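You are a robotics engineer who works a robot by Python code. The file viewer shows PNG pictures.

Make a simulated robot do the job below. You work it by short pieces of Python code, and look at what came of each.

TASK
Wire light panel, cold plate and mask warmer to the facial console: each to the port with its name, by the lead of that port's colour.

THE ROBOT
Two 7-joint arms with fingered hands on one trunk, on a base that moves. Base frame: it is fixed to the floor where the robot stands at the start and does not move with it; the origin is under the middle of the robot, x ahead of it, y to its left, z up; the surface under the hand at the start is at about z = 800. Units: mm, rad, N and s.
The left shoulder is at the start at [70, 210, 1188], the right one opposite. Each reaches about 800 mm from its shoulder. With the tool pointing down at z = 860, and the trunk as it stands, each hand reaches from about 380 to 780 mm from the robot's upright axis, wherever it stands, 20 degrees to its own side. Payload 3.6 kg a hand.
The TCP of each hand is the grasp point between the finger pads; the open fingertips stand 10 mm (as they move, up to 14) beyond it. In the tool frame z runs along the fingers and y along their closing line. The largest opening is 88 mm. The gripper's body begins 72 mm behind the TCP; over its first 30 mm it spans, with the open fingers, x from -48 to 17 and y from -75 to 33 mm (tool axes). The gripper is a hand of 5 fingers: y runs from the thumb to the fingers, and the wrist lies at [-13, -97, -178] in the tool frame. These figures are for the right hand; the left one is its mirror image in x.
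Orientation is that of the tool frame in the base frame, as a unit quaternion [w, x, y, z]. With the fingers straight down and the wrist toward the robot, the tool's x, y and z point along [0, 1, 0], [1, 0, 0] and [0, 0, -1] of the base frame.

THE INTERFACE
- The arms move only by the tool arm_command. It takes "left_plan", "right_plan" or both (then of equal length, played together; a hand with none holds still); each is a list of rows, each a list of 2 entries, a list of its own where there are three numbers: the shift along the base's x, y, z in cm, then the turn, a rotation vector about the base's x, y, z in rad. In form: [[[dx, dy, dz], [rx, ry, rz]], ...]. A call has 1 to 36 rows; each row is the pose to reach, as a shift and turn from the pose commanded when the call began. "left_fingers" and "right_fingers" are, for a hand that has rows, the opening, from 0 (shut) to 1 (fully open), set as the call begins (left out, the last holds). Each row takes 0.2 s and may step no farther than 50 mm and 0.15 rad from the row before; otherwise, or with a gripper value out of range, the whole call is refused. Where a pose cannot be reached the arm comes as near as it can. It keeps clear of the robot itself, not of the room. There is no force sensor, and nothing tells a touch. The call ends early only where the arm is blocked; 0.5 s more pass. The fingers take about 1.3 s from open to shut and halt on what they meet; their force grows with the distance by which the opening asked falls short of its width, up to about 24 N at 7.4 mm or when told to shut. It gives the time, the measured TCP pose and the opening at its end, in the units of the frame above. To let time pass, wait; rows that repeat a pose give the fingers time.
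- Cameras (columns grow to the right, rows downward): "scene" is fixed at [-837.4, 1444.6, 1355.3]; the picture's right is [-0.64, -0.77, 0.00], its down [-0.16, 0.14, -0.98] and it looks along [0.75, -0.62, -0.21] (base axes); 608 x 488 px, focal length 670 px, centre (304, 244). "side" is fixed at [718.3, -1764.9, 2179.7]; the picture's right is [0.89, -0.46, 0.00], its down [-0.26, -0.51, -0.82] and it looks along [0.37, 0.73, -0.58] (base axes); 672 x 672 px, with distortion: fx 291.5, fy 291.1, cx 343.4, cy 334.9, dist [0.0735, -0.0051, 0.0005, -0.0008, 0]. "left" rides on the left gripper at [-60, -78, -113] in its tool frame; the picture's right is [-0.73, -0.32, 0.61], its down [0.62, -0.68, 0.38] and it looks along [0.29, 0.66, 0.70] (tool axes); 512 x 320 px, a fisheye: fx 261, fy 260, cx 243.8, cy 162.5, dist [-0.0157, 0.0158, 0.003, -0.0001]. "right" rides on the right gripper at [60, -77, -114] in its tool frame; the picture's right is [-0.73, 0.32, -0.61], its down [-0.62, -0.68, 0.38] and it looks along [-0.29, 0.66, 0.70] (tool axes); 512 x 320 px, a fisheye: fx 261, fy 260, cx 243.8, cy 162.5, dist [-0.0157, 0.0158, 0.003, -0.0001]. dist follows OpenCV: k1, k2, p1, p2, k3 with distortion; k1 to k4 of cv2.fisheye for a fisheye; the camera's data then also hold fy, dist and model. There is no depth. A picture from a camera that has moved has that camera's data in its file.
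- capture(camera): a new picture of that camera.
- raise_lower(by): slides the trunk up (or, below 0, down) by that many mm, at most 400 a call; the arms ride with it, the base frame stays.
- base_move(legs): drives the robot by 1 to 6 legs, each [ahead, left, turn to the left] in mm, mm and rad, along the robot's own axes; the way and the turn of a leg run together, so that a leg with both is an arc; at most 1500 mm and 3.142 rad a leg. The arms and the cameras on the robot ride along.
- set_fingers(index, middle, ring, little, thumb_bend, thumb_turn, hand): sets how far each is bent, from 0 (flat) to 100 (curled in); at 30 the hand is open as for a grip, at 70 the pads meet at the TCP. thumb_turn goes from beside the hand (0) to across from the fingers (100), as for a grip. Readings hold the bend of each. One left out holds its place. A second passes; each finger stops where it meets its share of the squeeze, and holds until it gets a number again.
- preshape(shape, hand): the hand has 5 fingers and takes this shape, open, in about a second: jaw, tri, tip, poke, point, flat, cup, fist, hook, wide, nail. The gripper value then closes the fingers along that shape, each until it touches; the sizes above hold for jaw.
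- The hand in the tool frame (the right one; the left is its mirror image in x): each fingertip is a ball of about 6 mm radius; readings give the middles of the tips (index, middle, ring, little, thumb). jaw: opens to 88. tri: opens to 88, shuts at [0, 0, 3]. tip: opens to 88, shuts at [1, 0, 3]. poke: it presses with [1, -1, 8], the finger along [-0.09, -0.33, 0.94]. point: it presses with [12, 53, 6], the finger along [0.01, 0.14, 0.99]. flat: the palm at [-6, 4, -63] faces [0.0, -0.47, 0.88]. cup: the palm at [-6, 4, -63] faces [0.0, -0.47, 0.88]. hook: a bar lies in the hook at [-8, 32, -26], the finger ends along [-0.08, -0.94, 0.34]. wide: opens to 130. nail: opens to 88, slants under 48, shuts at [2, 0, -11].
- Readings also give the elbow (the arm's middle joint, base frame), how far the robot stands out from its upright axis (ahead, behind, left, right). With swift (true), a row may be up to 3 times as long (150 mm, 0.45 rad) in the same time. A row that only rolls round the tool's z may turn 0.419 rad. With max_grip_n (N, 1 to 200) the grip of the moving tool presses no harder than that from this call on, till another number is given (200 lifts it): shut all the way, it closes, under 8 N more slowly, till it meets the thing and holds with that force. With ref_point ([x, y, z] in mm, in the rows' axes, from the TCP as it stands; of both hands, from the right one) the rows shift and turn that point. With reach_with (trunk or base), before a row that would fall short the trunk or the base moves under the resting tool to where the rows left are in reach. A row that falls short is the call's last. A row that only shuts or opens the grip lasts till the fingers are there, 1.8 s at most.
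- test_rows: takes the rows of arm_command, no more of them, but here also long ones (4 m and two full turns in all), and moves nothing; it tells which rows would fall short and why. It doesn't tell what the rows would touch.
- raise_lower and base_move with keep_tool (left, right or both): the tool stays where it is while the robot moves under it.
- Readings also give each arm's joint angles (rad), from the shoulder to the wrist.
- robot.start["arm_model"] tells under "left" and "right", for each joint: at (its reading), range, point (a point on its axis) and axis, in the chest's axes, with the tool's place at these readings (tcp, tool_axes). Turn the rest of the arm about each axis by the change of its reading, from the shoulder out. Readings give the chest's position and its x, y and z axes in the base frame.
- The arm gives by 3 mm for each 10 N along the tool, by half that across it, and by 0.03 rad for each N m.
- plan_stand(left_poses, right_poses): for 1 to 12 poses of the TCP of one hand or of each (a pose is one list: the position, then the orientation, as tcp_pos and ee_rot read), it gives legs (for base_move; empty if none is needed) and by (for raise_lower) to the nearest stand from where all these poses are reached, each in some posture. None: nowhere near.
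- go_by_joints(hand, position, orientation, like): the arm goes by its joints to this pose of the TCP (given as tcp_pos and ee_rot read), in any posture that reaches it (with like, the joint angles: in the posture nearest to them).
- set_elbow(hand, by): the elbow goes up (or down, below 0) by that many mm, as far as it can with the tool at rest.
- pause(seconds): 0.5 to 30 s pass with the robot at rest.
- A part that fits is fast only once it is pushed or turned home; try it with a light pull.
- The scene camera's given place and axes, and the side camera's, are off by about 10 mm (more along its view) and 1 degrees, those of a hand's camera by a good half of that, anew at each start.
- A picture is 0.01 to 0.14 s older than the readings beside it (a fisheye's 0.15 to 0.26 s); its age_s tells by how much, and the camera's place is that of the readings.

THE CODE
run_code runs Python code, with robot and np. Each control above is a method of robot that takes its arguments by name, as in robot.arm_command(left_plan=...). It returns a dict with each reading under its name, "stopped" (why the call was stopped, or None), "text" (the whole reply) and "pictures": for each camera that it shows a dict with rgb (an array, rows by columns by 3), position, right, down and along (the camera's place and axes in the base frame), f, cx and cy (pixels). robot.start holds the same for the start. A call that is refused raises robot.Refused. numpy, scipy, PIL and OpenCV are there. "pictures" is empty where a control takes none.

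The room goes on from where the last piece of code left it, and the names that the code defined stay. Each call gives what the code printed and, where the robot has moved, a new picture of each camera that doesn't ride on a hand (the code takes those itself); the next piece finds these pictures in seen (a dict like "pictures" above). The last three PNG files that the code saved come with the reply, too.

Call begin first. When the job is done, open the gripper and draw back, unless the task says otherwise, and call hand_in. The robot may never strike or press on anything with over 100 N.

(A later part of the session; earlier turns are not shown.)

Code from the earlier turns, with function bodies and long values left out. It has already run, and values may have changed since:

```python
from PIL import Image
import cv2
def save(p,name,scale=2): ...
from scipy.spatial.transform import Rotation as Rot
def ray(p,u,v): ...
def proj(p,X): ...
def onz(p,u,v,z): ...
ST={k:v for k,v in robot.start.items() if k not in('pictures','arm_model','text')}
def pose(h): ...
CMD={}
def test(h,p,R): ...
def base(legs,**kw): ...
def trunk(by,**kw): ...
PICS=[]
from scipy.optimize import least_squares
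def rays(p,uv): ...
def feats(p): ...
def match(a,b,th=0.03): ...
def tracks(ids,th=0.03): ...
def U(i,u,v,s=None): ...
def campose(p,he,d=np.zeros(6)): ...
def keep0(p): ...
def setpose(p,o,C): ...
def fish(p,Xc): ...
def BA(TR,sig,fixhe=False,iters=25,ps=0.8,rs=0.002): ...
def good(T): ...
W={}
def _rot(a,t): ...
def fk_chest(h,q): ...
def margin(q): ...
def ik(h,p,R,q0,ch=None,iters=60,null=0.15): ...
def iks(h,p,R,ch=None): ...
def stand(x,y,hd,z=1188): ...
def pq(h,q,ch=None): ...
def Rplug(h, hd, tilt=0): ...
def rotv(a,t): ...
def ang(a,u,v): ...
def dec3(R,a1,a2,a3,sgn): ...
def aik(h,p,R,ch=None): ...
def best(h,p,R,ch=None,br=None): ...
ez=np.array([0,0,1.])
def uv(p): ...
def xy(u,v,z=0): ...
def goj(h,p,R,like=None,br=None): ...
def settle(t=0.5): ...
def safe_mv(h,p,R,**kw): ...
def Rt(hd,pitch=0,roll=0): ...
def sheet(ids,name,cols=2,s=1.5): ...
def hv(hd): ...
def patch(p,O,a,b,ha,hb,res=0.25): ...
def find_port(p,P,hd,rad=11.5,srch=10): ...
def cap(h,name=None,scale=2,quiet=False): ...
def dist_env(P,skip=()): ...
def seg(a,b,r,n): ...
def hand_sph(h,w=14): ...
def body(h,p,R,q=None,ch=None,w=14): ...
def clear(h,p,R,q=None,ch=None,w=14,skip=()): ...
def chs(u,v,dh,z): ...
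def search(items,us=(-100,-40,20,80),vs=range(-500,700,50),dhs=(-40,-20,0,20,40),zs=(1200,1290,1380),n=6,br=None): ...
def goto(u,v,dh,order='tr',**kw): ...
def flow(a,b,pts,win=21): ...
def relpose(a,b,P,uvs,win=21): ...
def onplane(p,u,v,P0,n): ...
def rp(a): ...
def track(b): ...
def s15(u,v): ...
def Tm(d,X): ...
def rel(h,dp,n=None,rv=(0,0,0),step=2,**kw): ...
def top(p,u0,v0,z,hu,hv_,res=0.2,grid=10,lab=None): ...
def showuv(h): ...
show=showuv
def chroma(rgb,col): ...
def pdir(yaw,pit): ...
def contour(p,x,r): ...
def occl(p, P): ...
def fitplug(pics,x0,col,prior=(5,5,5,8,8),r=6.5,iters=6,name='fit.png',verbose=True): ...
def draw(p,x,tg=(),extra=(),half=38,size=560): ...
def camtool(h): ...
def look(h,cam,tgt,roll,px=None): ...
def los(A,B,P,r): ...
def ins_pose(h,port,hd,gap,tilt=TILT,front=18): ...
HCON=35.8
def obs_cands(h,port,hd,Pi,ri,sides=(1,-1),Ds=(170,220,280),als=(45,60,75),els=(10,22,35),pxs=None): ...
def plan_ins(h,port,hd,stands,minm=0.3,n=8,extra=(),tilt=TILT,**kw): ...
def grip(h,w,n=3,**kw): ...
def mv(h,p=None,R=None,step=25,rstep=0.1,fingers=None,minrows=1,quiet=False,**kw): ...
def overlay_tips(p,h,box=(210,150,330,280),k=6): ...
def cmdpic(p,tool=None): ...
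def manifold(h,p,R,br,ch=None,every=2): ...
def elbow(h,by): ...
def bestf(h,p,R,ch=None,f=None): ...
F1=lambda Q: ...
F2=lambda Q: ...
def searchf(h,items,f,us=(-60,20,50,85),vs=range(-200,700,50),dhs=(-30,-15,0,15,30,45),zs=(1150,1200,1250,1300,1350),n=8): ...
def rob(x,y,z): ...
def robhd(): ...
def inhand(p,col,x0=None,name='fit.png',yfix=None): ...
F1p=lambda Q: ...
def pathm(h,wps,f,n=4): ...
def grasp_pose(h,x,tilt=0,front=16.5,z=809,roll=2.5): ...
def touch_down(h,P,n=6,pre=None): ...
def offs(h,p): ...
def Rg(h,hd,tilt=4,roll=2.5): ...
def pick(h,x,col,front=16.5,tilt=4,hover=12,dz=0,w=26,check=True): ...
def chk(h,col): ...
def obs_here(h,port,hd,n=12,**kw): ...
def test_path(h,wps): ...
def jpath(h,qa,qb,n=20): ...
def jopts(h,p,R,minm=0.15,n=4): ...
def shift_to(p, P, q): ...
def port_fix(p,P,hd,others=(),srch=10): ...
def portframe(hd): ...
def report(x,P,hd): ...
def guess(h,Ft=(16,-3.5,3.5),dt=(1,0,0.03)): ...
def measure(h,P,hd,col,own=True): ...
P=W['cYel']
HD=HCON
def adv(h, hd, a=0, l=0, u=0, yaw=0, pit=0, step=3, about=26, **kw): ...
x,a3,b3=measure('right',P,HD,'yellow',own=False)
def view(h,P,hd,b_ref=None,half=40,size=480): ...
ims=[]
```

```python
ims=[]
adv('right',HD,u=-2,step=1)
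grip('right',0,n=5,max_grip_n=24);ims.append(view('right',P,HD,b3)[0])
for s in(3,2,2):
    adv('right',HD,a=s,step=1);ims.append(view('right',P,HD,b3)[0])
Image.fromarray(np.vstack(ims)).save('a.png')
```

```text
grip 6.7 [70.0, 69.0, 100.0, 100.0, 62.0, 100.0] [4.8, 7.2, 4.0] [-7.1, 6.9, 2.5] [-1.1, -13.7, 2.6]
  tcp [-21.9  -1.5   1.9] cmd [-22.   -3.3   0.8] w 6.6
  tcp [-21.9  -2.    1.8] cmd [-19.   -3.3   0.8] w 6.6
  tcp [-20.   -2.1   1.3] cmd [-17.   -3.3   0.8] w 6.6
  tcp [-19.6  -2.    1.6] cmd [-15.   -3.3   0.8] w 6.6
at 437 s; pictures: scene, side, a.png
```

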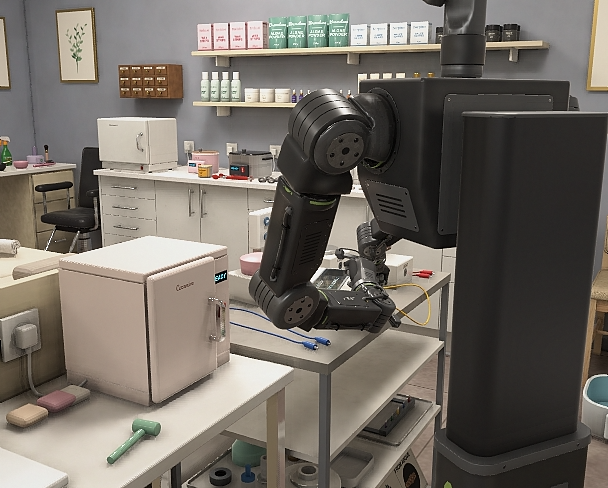

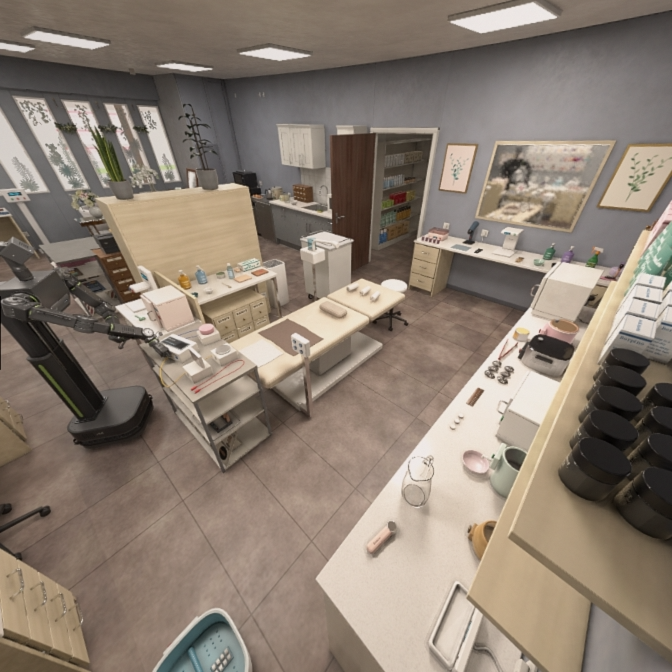

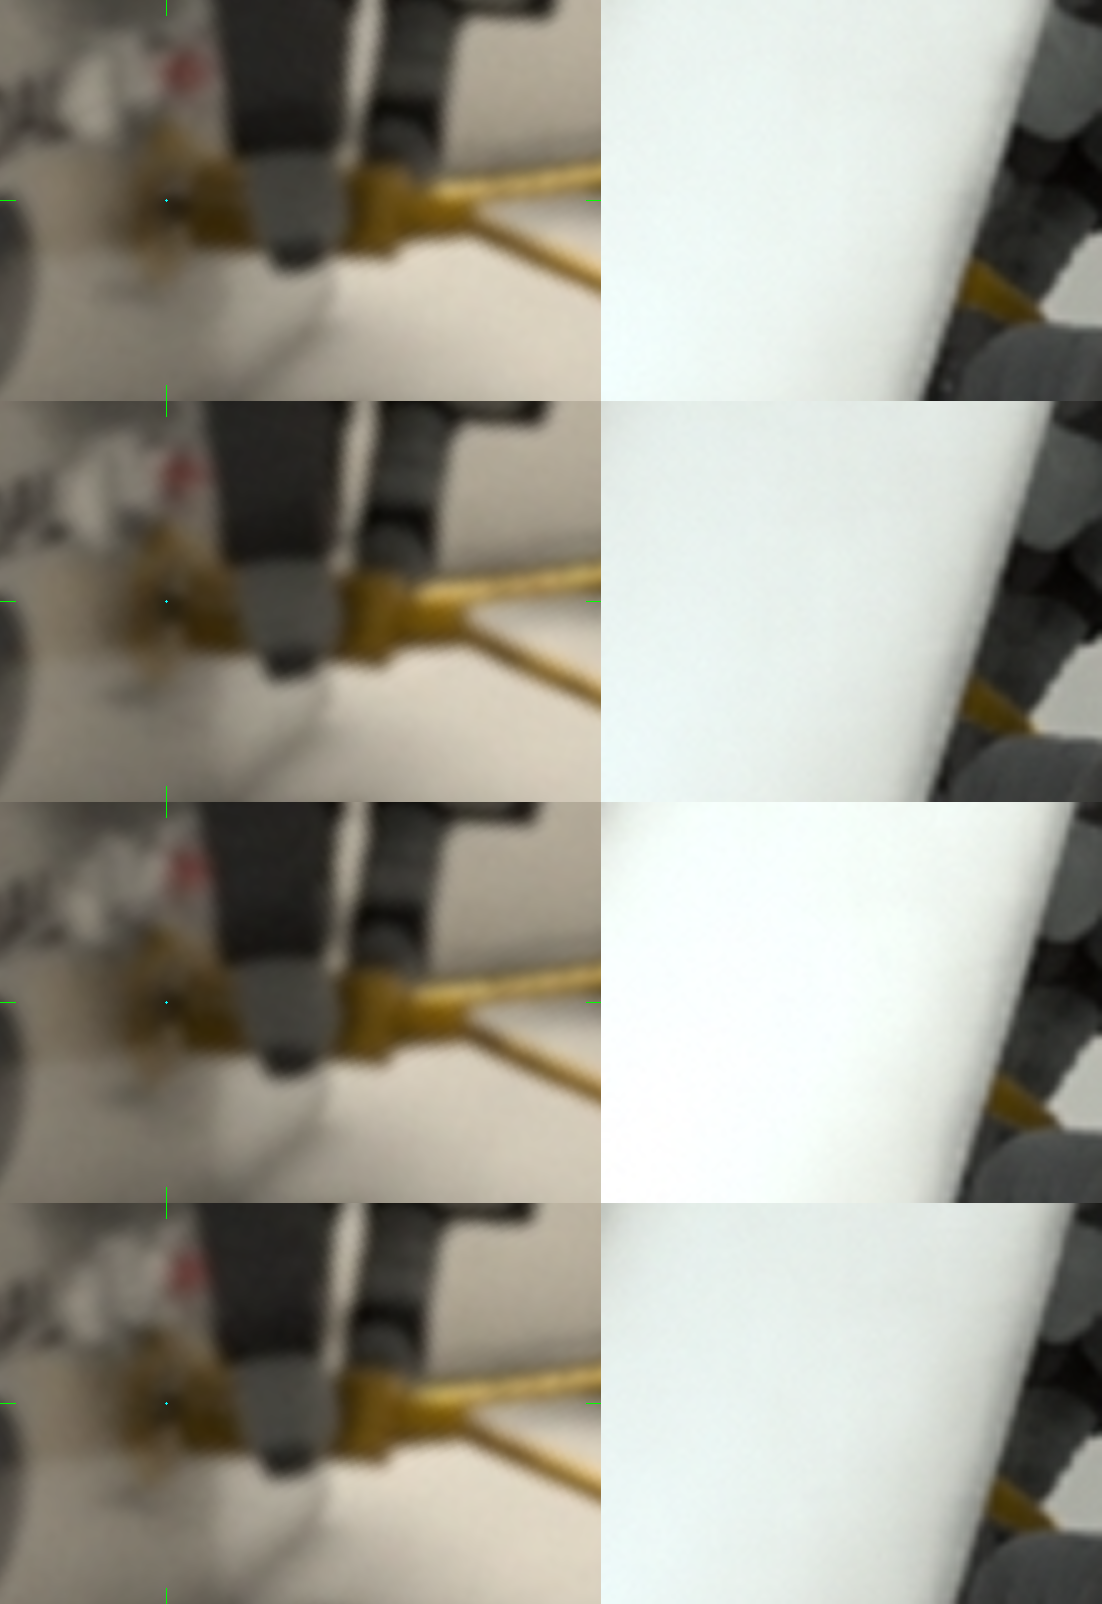

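```python
def side(b,P,hd,b_ref):
    b=dict(b);setpose(b,b_ref['position'],np.stack([b_ref['right'],b_ref['down'],b_ref['along']],1));sg=1 if (b['position']-P)@hv(hd+90)<0 else -1
    return patch(b,P-hv(hd)*20,-hv(hd),-ez,45,30,0.15)[0]
def rear(b,P,hd,b_ref,col):
    # along-axis place of the body's rear shoulder (lower edge) and height of the lower edge, in mm from the port
    im=side(b,P,hd,b_ref);c=chroma(im,col);xs=(np.arange(c.shape[1])*0.15-25);zs=30-np.arange(c.shape[0])*0.15
    k=(xs>26)&(xs<30);pr=c[:,k].mean(1);m=(zs<0)&(zs>-14);zl=zs[m][np.argmin(np.gradient(cv2.GaussianBlur(pr,(0,0),3).ravel())[m])]
    k=(zs>zl+0.3)&(zs<zl+1.8);pr=c[k].mean(0);m=(xs>26)&(xs<46);xr=xs[m][np.argmin(np.gradient(cv2.GaussianBlur(pr,(0,0),3).ravel())[m])]
    print('     rear %.1f  centre height %.1f'%(xr,zl+6.5))
ims=[]
for s,u in((-4,1.5),(-3,0),(-1.5,0),(-1.5,0)):
    adv('right',HD,a=s,u=u,step=1);im,a,b=view('right',P,HD,b3);ims.append(im);rear(b,P,HD,b3,'yellow')
Image.fromarray(np.vstack(ims)).save('a.png')
```

```text
tcp [-19.2  -0.5   3.1] cmd [-19.   -3.3   2.3] w 7.3
     rear 32.9  centre height -0.5
  tcp [-21.1  -1.3   4. ] cmd [-22.   -3.3   2.3] w 7.2
     rear 34.1  centre height 0.6
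  tcp [-23.7   0.1   4. ] cmd [-23.5  -3.3   2.3] w 7.2
     rear 36.0  centre height 0.8
  tcp [-25.4  -1.5   2.6] cmd [-25.   -3.3   2.3] w 6.4
     rear 43.5  centre height 6.4
at 444 s; pictures: scene, side, a.png
```

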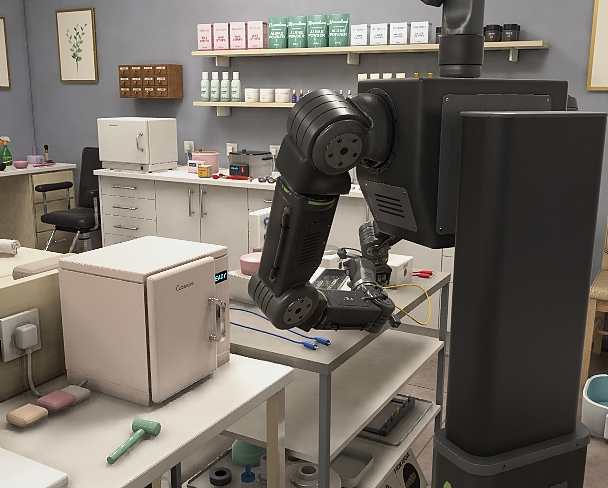

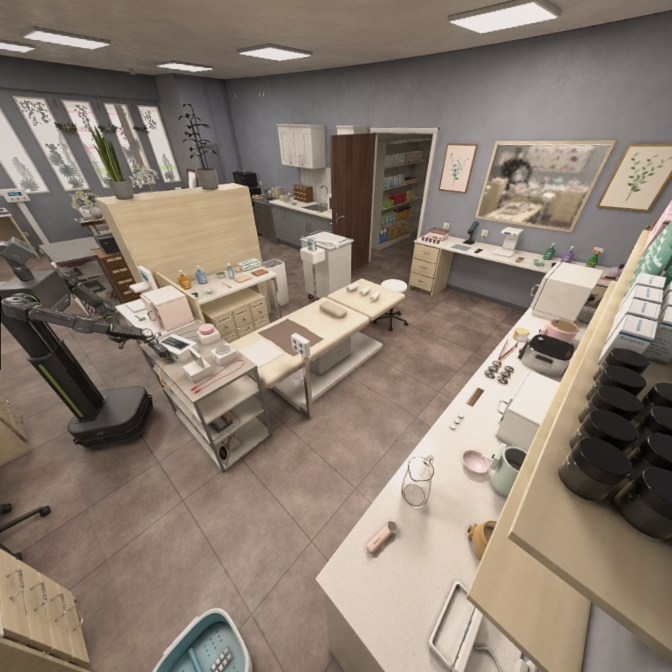

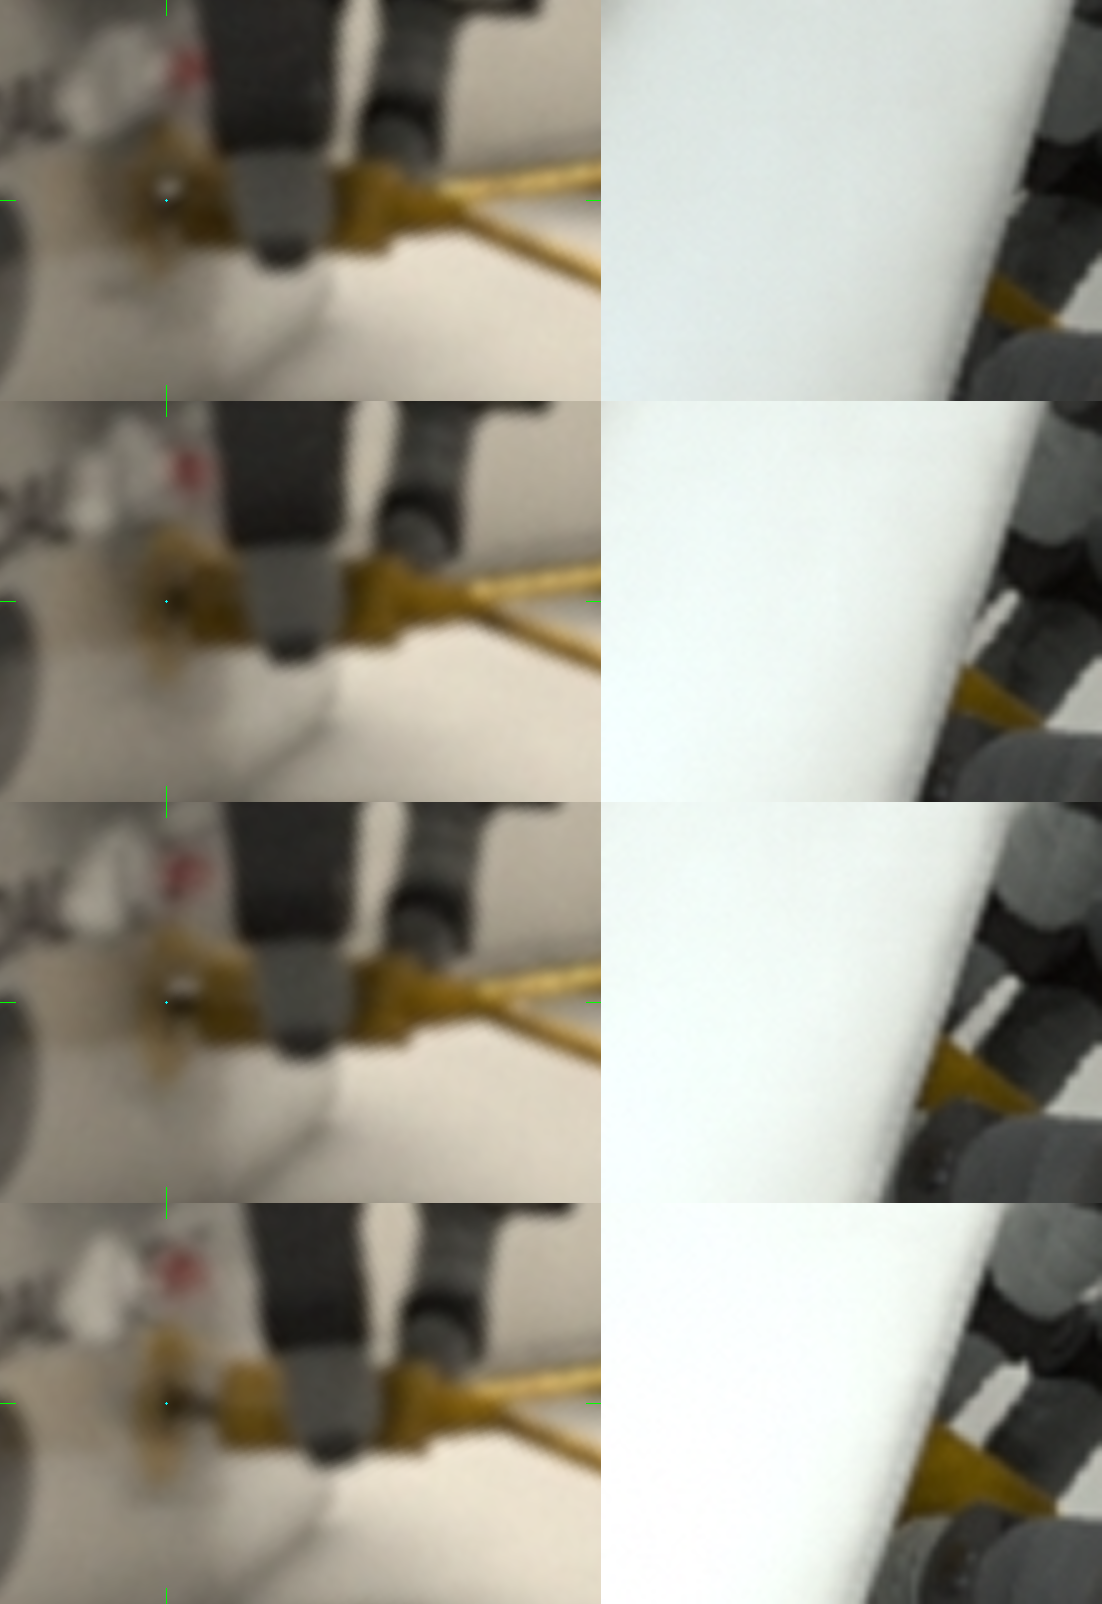

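```python
LOG=[]
class Trk:
    def __init__(s,h,P,hd,b_ref,col,pts_own,z_own):
        s.h=h;s.P=P;s.hd=hd;s.b=b_ref;s.col=col;s.pts=np.array(pts_own,float);s.z=z_own;s.d=np.zeros(3);s.a=cap(h,quiet=True);s.c0=CMD[h][0].copy();s.ims=[]
        s.X=np.array([onz(s.a,u,v,z_own) for u,v in s.pts]);s.q=s.pts.copy();s.a0=s.a
    def step(s,a=0,l=0,u=0,**kw):
        adv(s.h,s.hd,a=a,l=l,u=u,step=1,**kw);settle();n=cap(s.h,quiet=True);b=cap('left' if s.h=='right' else 'right',quiet=True)
        f=flow(s.a,n,s.q.round(),25);k=[i for i,x in enumerate(f) if x is not None]
        for i in k:s.q[i]+=f[i]
        s.a=n;r=least_squares(lambda d:(proj(dict(s.a0,position=s.a0['position']+d),s.X[k])-s.q[k]).ravel(),s.d,loss='soft_l1',f_scale=0.3);s.d=r.x
        M=portframe(s.hd);im=side(b,s.P,s.hd,s.b);s.ims.append(im[110:290,60:520]);s.last=b
        print('cmd',M@(CMD[s.h][0]-s.c0),'hand',M@s.d,'read',M@(pose(s.h)[0]-s.P),'w',ST[s.h+'_width'],'edge %.1f %.1f'%edge(im,s.col))
    def sheet(s,name='a.png',n=None,cols=3):
        ims=s.ims[-n:] if n else list(s.ims)
        while len(ims)%cols:ims.append(ims[0]*0)
        Image.fromarray(np.vstack([np.hstack(ims[i:i+cols]) for i in range(0,len(ims),cols)])).save(name)
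def edge(im,col):
    c=cv2.GaussianBlur(chroma(im,col),(0,0),2);xs=(np.arange(c.shape[1])*0.15-25);zs=30-np.arange(c.shape[0])*0.15
    best_=None
    k=(zs>-6.3)&(zs<-4.7);pr=c[k].mean(0);m=(xs>27)&(xs<48);g=np.gradient(pr);xr=xs[m][np.argmin(g[m])]
    k=(xs>xr-5)&(xs<xr-2);pr=c[:,k].mean(1);m=(zs<-2)&(zs>-13);zl=zs[m][np.argmin(np.gradient(pr)[m])]
    k=(zs>zl+0.4)&(zs<zl+1.8);pr=c[k].mean(0);m=(xs>27)&(xs<48);xr=xs[m][np.argmin(np.gradient(pr)[m])]
    return xr,zl+6.5
p=cap('right','right.png',2.5)
```

```text
pic 154 right [342.4 323.7 948.1]
at 444 s; pictures: right.png
```

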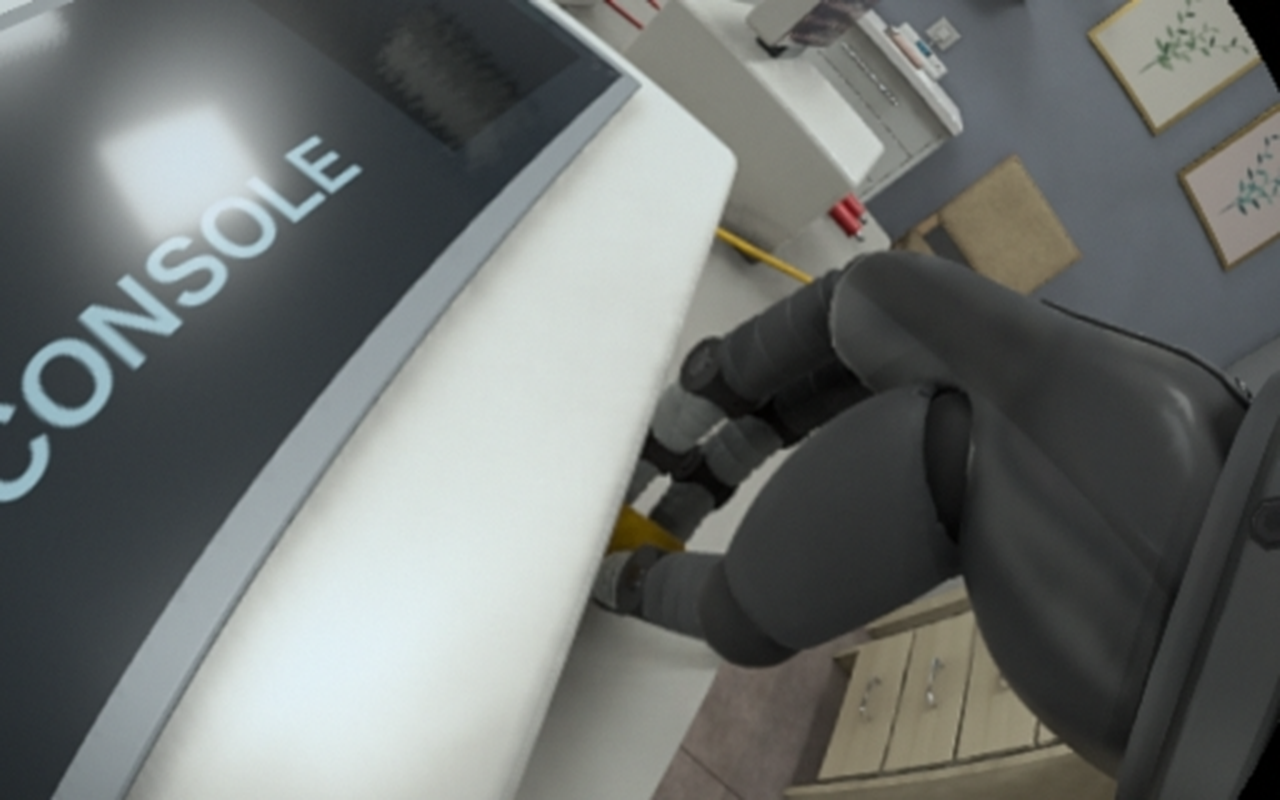

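```python
class Trk:
    def __init__(s,h,P,hd,b_ref,col,pts):
        s.h=h;s.P=P;s.hd=hd;s.b=b_ref;s.col=col;s.d=np.zeros(6);s.a=cap(h,quiet=True);s.c0=CMD[h][0].copy();s.ims=[];s.a0=s.a
        s.q=np.array([q[:2] for q in pts],float);s.X=np.array([onz(s.a,u,v,z) if z else s.a['position']+ray(s.a,u,v)[1]*2500 for u,v,z in pts]);s.t0=CMD[h][1]@(-camtool(h)[0])
    def step(s,a=0,l=0,u=0,**kw):
        adv(s.h,s.hd,a=a,l=l,u=u,step=1,**kw);settle();n=cap(s.h,quiet=True)
        f=flow(s.a,n,s.q.round(),21);k=[i for i,x in enumerate(f) if x is not None]
        for i in k:s.q[i]+=f[i]
        s.a=n;C=np.stack([s.a0['right'],s.a0['down'],s.a0['along']],1)
        r=least_squares(lambda d:(fish(s.a0,(s.X[k]-s.a0['position']-d[:3])@(Rot.from_rotvec(d[3:]/1000).as_matrix()@C))-s.q[k]).ravel(),s.d,loss='soft_l1',f_scale=0.3);s.d=r.x
        M=portframe(s.hd);e=(0,0)
        if s.b is not None:
            b=cap('left' if s.h=='right' else 'right',quiet=True);im=side(b,s.P,s.hd,s.b);s.ims.append(im[110:290,60:520]);s.last=b;e=edge(im,s.col)
        s.hand=M@(s.d[:3]+np.cross(s.d[3:]/1000,s.t0));s.cmd=M@(CMD[s.h][0]-s.c0)
        print('cmd',s.cmd,'hand',s.hand,'rot',M@s.d[3:],'w',ST[s.h+'_width'],'edge %.1f %.1f'%e)
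    def sheet(s,name='a.png',n=None,cols=3):
        ims=s.ims[-n:] if n else list(s.ims)
        while len(ims)%cols:ims.append(ims[0]*0)
        Image.fromarray(np.vstack([np.hstack(ims[i:i+cols]) for i in range(0,len(ims),cols)])).save(name)
T_=Trk('right',P,HD,b3,'yellow',[(26,155,886),(52,130,886),(130,66,886),(250,34,886),(290,64,885),(465,22,None),(497,75,None),(370,22,None),(405,66,None)])
T_.step(0)
for i in range(12):T_.step(1)
T_.sheet()
```

```text
cmd [0. 0. 0.] hand [ 0.6  1.3 -0.1] rot [0.9 0.2 2.4] w 7.6 edge 39.6 -0.4
cmd [ 1. -0.  0.] hand [ 0.5  1.2 -0. ] rot [1.  0.4 2.2] w 7.6 edge 39.3 -0.2
cmd [ 2. -0.  0.] hand [ 1.6 -0.   0.6] rot [ 0.   0.4 -0.1] w 6.5 edge 37.4 0.6
cmd [ 3. -0.  0.] hand [ 2.1  1.8 -0.6] rot [-0.6 -1.8  1.6] w 6.8 edge 37.2 -0.4
cmd [ 4. -0.  0.] hand [ 1.9  1.8 -0.5] rot [-0.9 -1.6  1.4] w 5.8 edge 36.9 -0.2
cmd [ 5. -0.  0.] hand [ 2.5  1.1 -1. ] rot [-1.5 -0.7  0.4] w 5.5 edge 35.9 -1.0
cmd [ 6. -0.  0.] hand [ 3.7  2.2 -0.8] rot [-0.3  0.8  3.2] w 6.3 edge 35.0 -1.1
cmd [ 7. -0.  0.] hand [ 4.3  2.  -1. ] rot [-0.8  1.   4. ] w 6.3 edge 34.2 -1.6
cmd [ 8. -0.  0.] hand [ 4.5  2.  -1.1] rot [-1.1  1.2  4.1] w 6.1 edge 34.2 -2.2
cmd [ 9. -0.  0.] hand [ 4.8  2.  -0.8] rot [-1.   1.9  4.1] w 6.1 edge 33.9 -1.4
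cmd [10. -0.  0.] hand [ 5.7  1.4 -1.3] rot [-1.   2.3  4.3] w 6.2 edge 32.6 -1.8
cmd [11. -0.  0.] hand [ 6.   1.3 -1.1] rot [-1.5  4.4  2.2] w 6.2 edge 32.1 -1.4
cmd [12. -0.  0.] hand [ 8.7  0.4 -1.6] rot [-1.5  3.6  3.5] w 5.6 edge 29.0 -1.6
at 457 s; pictures: scene, side, a.png
```

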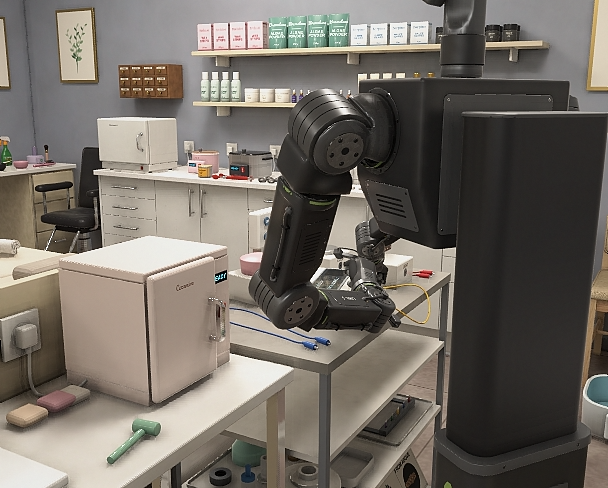

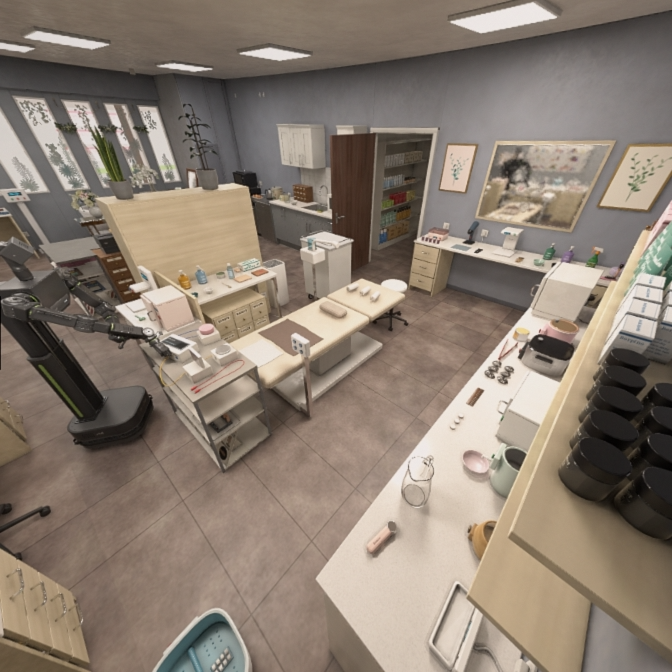

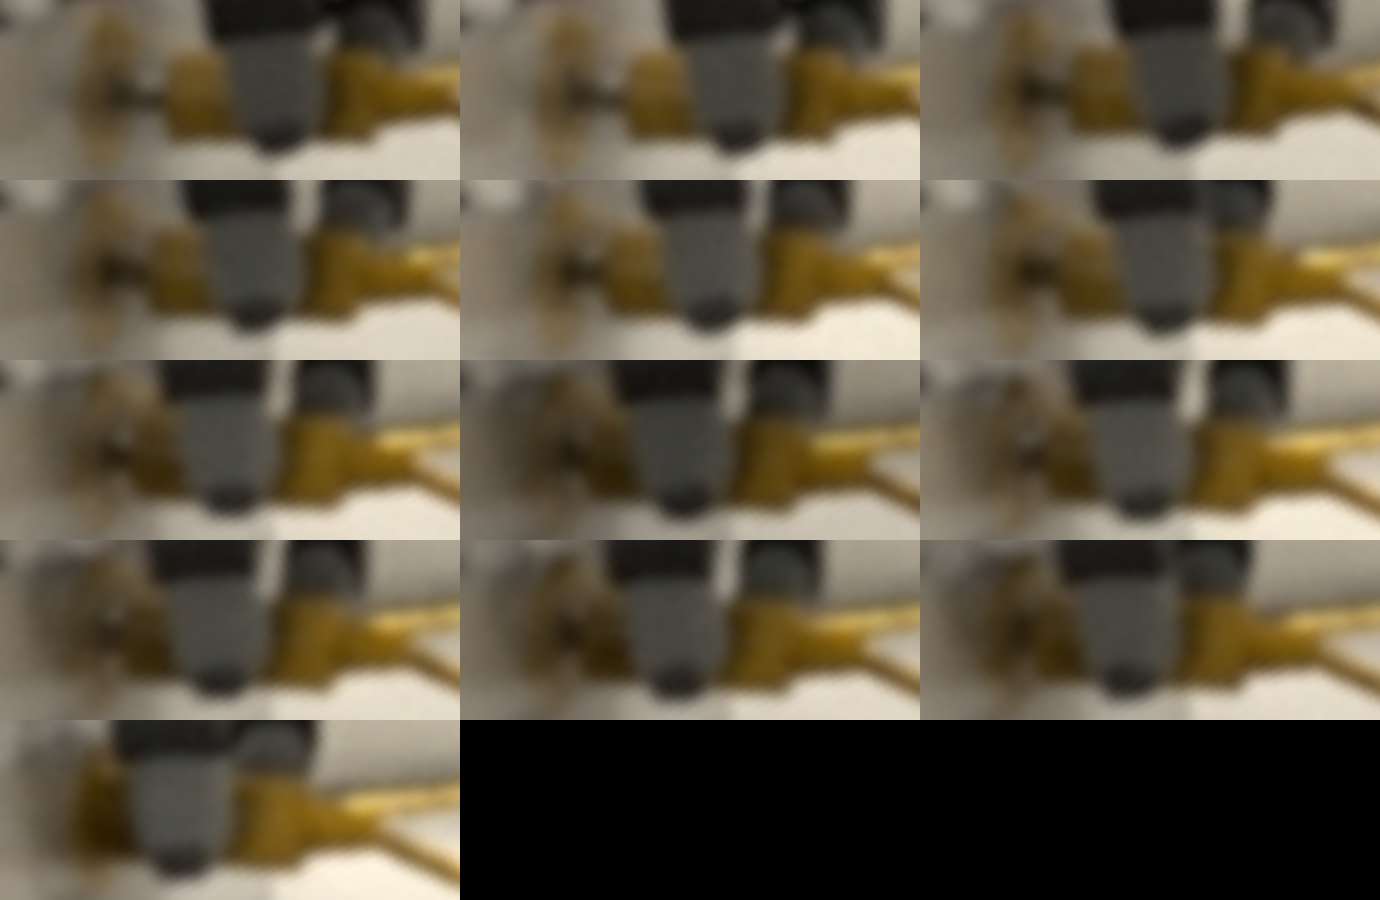

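```python
T_.step(0.5);T_.step(-2,u=1.0);T_.step(-2);T_.step(-1.5);T_.step(-1);T_.step(2.5)
T_.sheet(n=6)
```

```text
cmd [12.5 -0.   0. ] hand [ 9.7  1.  -0.6] rot [-1.3  2.9  4.9] w 6.5 edge 28.5 -1.0
cmd [10.5 -0.   1. ] hand [ 8.8  2.7 -1.9] rot [-2.4  0.2  5.8] w 6.2 edge 29.3 -0.9
cmd [ 8.5 -0.   1. ] hand [ 8.6  2.6 -1.9] rot [-1.6 -0.5  5.9] w 6.2 edge 30.0 -1.0
cmd [ 7. -0.  1.] hand [ 8.5  2.8 -1.6] rot [-1.5 -2.1  5.8] w 6.3 edge 30.6 -0.4
cmd [ 6. -0.  1.] hand [ 8.5  2.8 -1.7] rot [-1.2 -3.8  5.6] w 6.3 edge 30.6 -0.5
cmd [ 8.5 -0.   1. ] hand [12.   6.1  2.5] rot [-1.1 -3.1  2.6] w 6.6 edge 30.6 0.2
at 466 s; pictures: scene, side, a.png
```

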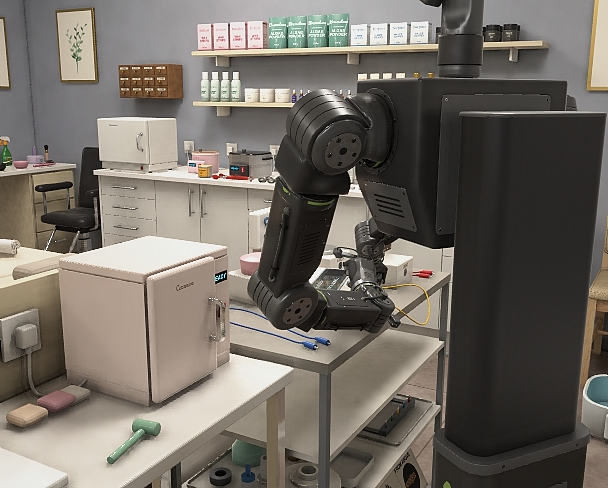

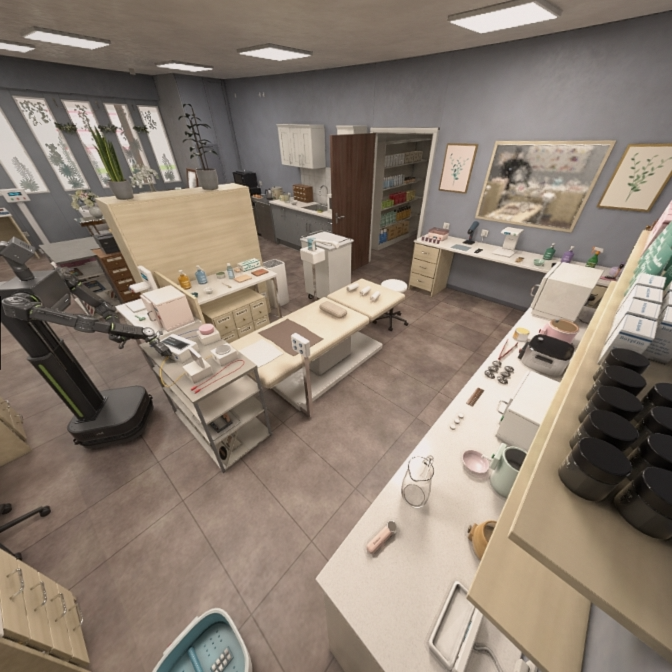

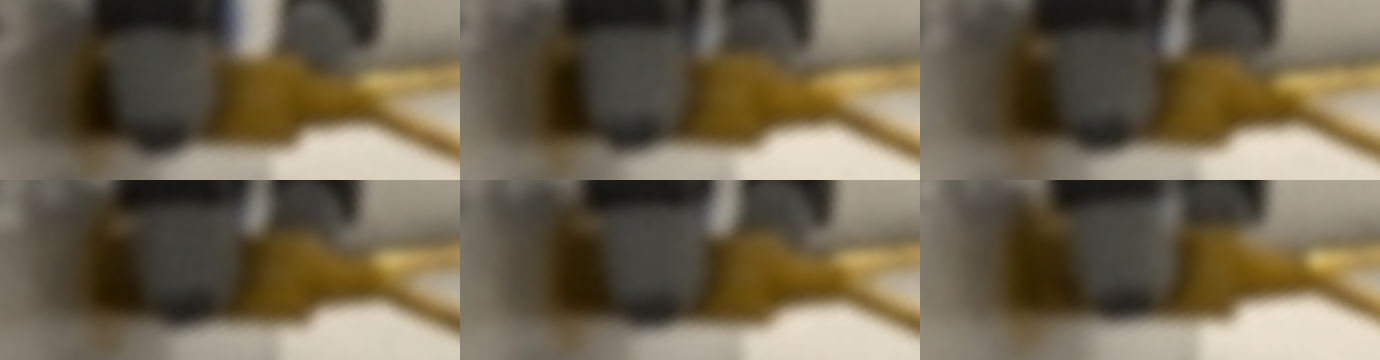

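```python
import inspect
show('right');show('left')
grip('right',20)
im,a,b=view('right',W['cYel'],HCON,b3)
print(edge(side(b,W['cYel'],HCON,b3),'yellow') if True else '')
Image.fromarray(im).save('v.png')
```

```text
right uv [411.2  85.4 844.5] cmd [410.8  83.  842.9] w 6.6 q [1.23, 0.26, -2.07, 0.76, -2.27, 0.86, -1.3]
left uv [369.  277.7 942. ] cmd [369.8 277.9 943.4] w 13.0 q [0.46, 0.11, -1.36, 1.28, -1.55, -1.0, 1.61]
grip 22.9 [61.0, 61.0, 95.0, 96.0, 59.0, 100.0] [7.1, 16.6, 3.5] [-7.2, 15.4, 3.6] [-1.0, -16.9, 2.0]
  tcp [-16.2  -1.8   4.5] cmd [-16.5  -3.3   3.3] w 22.9
(np.float64(30.199999999999996), np.float64(-0.3999999999999986))
at 468 s; pictures: scene, side, v.png
```

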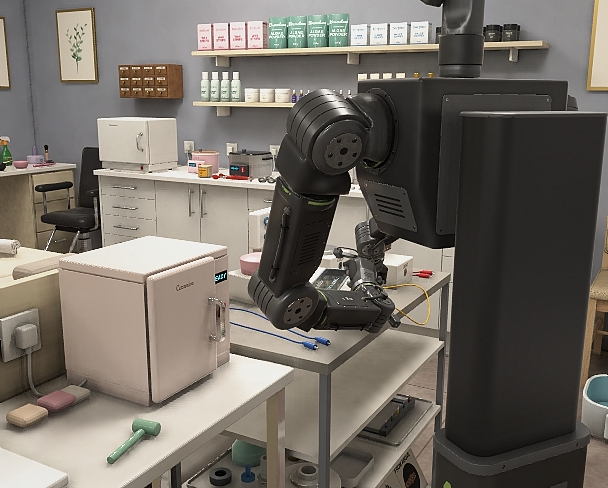

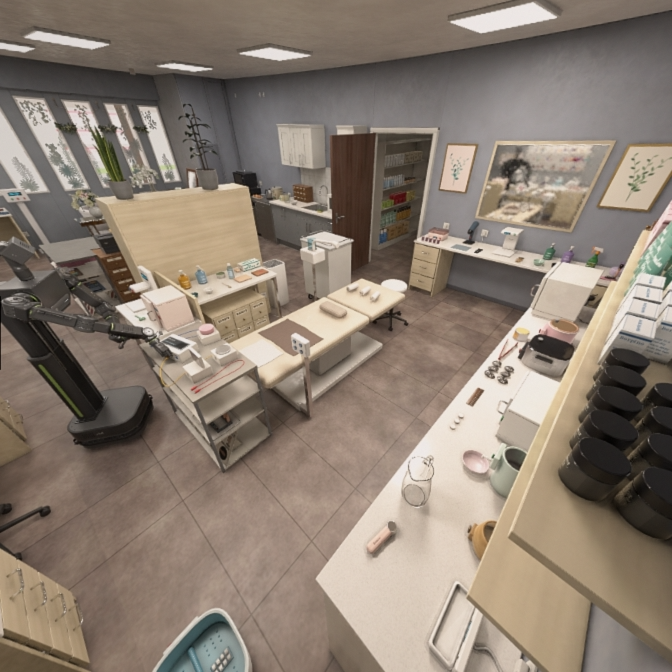

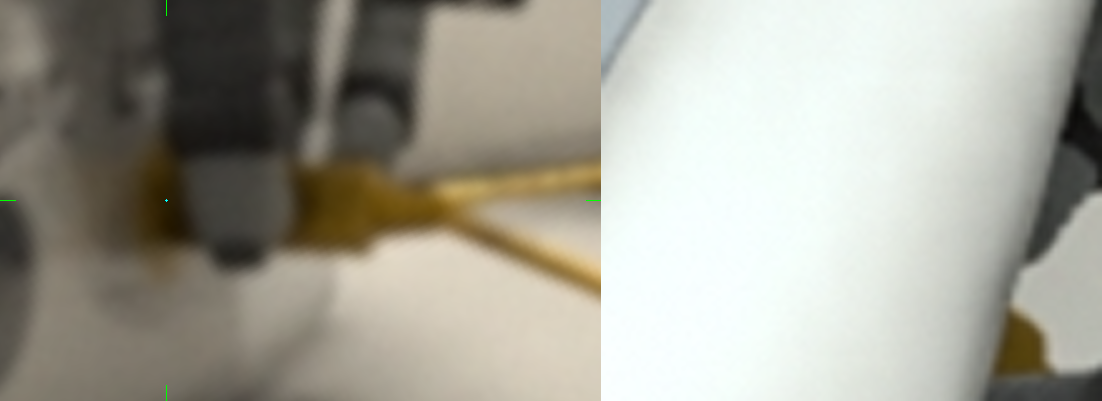

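```python
adv('right',HCON,a=-5,u=22,step=4)
im1,a,b=view('right',W['cYel'],HCON,b3)
p,R=CMD['right']
print(test('right',p-hv(HCON)*25+ez*60,R)[:200])
safe_mv('right',p-hv(HCON)*25+ez*60,R,step=10)
im,a,b=view('right',W['cYel'],HCON,b3)
print(edge(side(b,W['cYel'],HCON,b3),'yellow'))
Image.fromarray(np.vstack([im1,im])).save('v.png')
save(PICS[-1],'l.png',2.2);save(PICS[-2],'r.png',2.2)
```

```text
tcp [-22.1  -0.6  27.9] cmd [-21.5  -3.3  25.3] w 22.9
every row is in reach
right fingertips at the last pose, as now bent (base frame): [[341.0, 203.0, 924.0], [329.0, 195.0, 923.0], [303.0, 206.0, 971.0], [293.0, 202.0, 976.0], [316.0, 226.0, 923.0]]
right uv [382.6  78.7 927.4] cmd [381.8  75.5 924.9] w 22.9 q [1.45, 0.51, -2.08, 1.23, -2.3, 1.04, -1.24]
  tcp [-45.2  -0.2  87.6] cmd [-46.5  -3.3  85.3] w 22.9
(np.float64(30.35), np.float64(-0.25))
at 473 s; pictures: scene, side, v.png, l.png, r.png
```

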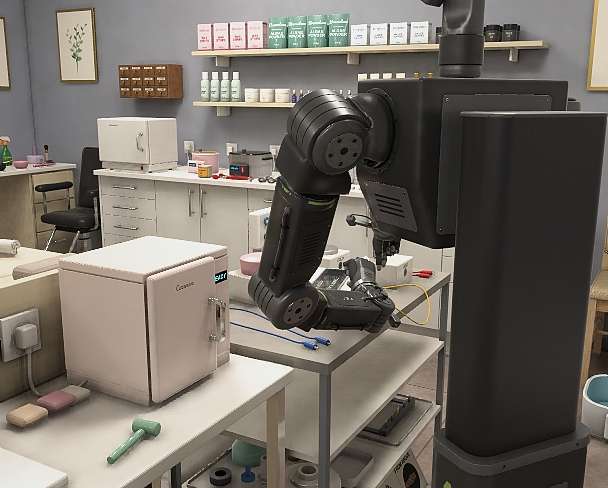

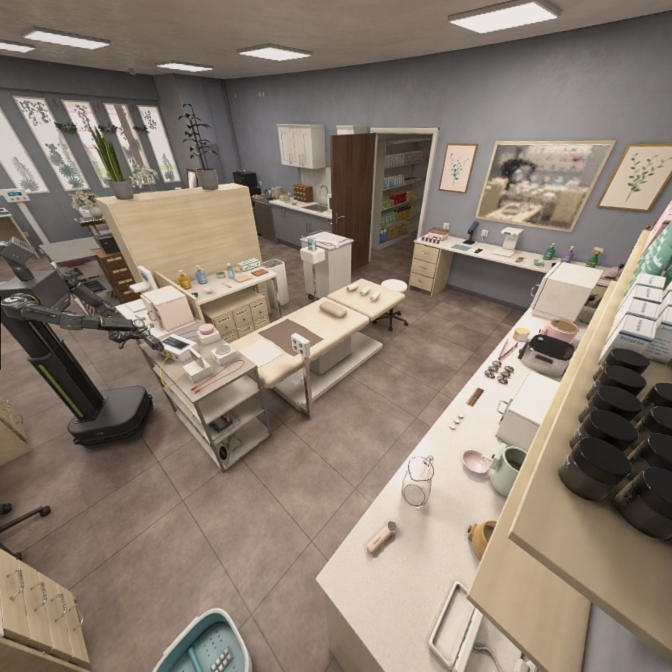

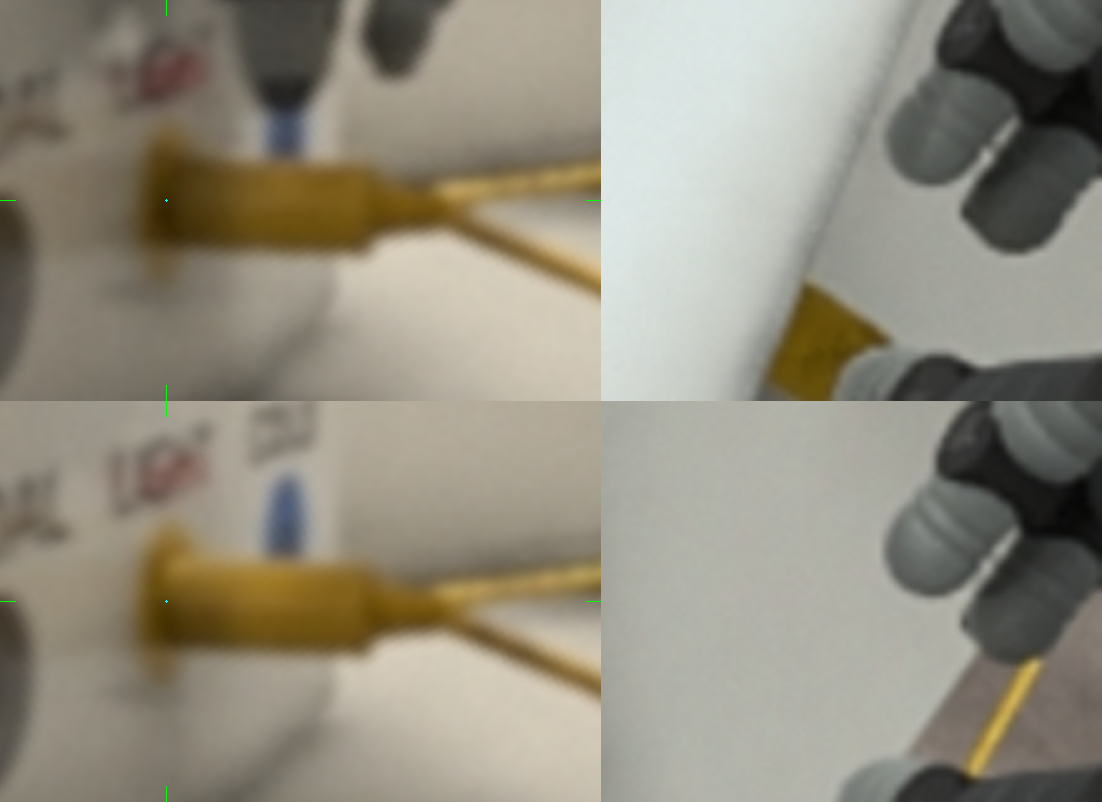

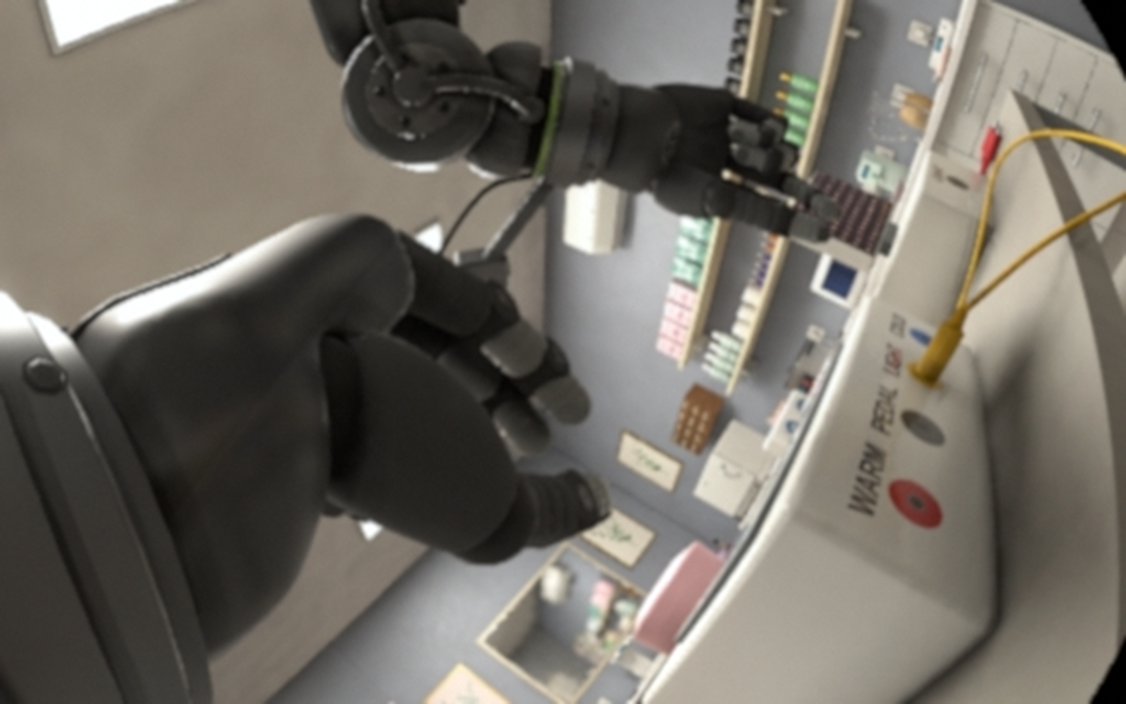

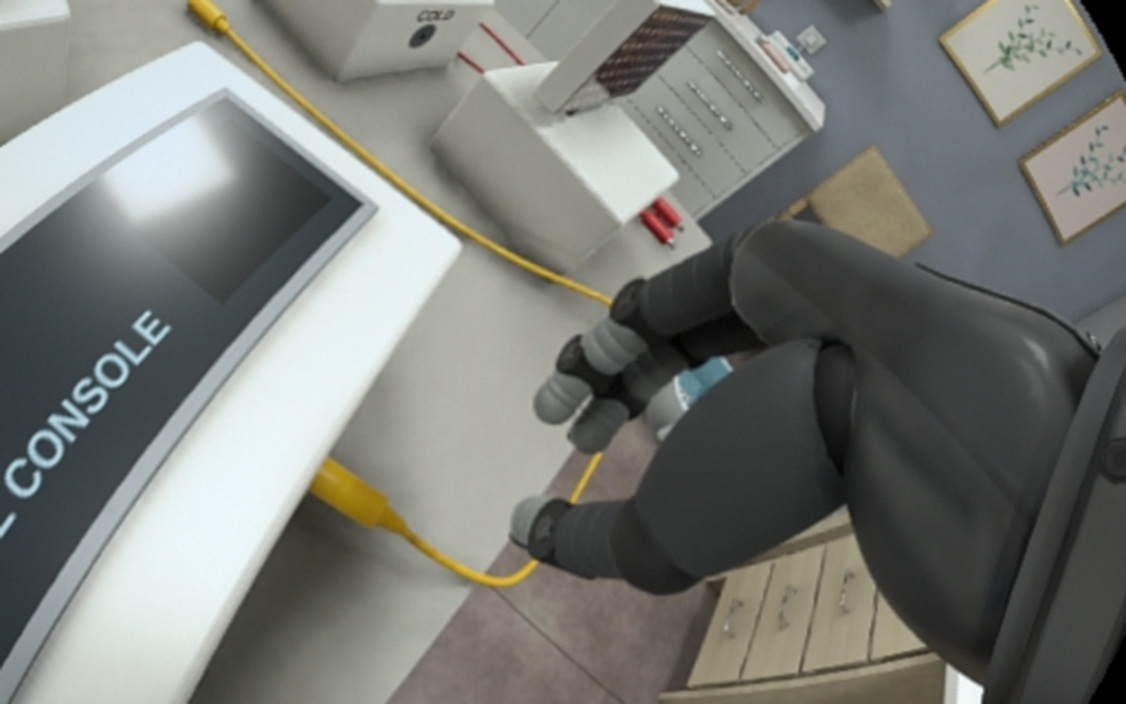

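```python
a=PICS[-2]
print(a['hand'])
q=np.array([207,14])/2.2
print('yellow2',uv(onz(a,q,806.5)))
pL,RL=CMD['left']
print(test('left',xy(370,338,1013),RL)[:100])
safe_mv('left',xy(370,338,1013),RL,step=15)
p,R=CMD['right']
safe_mv('right',xy(380,60,1040),R,step=20)
p=cap('right','r.png',2.2)
pT=rob(420,260,1130);RT=Rt(robhd())
Q=jopts('left',pT,RT)
```

```text
right
Traceback (most recent call last):
  File "code94", line 4, in <module>
    print('yellow2',uv(onz(a,q,806.5)))
                       ~~~^^^^^^^^^^^
TypeError: onz() missing 1 required positional argument: 'z'
at 473 s; pictures: none, as the robot has not moved
```

```python
print('yellow2',uv(onz(a,*q,806.5)))
pL,RL=CMD['left']
print(test('left',xy(370,338,1013),RL)[:100])
safe_mv('left',xy(370,338,1013),RL,step=15)
p,R=CMD['right']
safe_mv('right',xy(380,60,1040),R,step=20)
p=cap('right','r.png',2.2)
pT=rob(420,260,1130);RT=Rt(robhd())
Q=jopts('left',pT,RT)
```

```text
yellow2 [706.2 -53.2 806.5]
every row is in reach
left fingertips at the last pose, as now bent (base frame): [[222.0, 437.0, 10
left uv [ 368.5  338.6 1013. ] cmd [ 370.  338. 1013.] w 13.0 q [0.38, 0.35, -1.28, 1.78, -1.4, -0.97, 1.3]
right uv [ 378.2   63.2 1042. ] cmd [ 380.   60. 1040.] w 22.9 q [1.67, 0.64, -2.02, 1.4, -2.17, 1.18, -1.39]
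pic 200 right [ 327.2  298.1 1147.4]
at 477 s; pictures: scene, side, r.png
```

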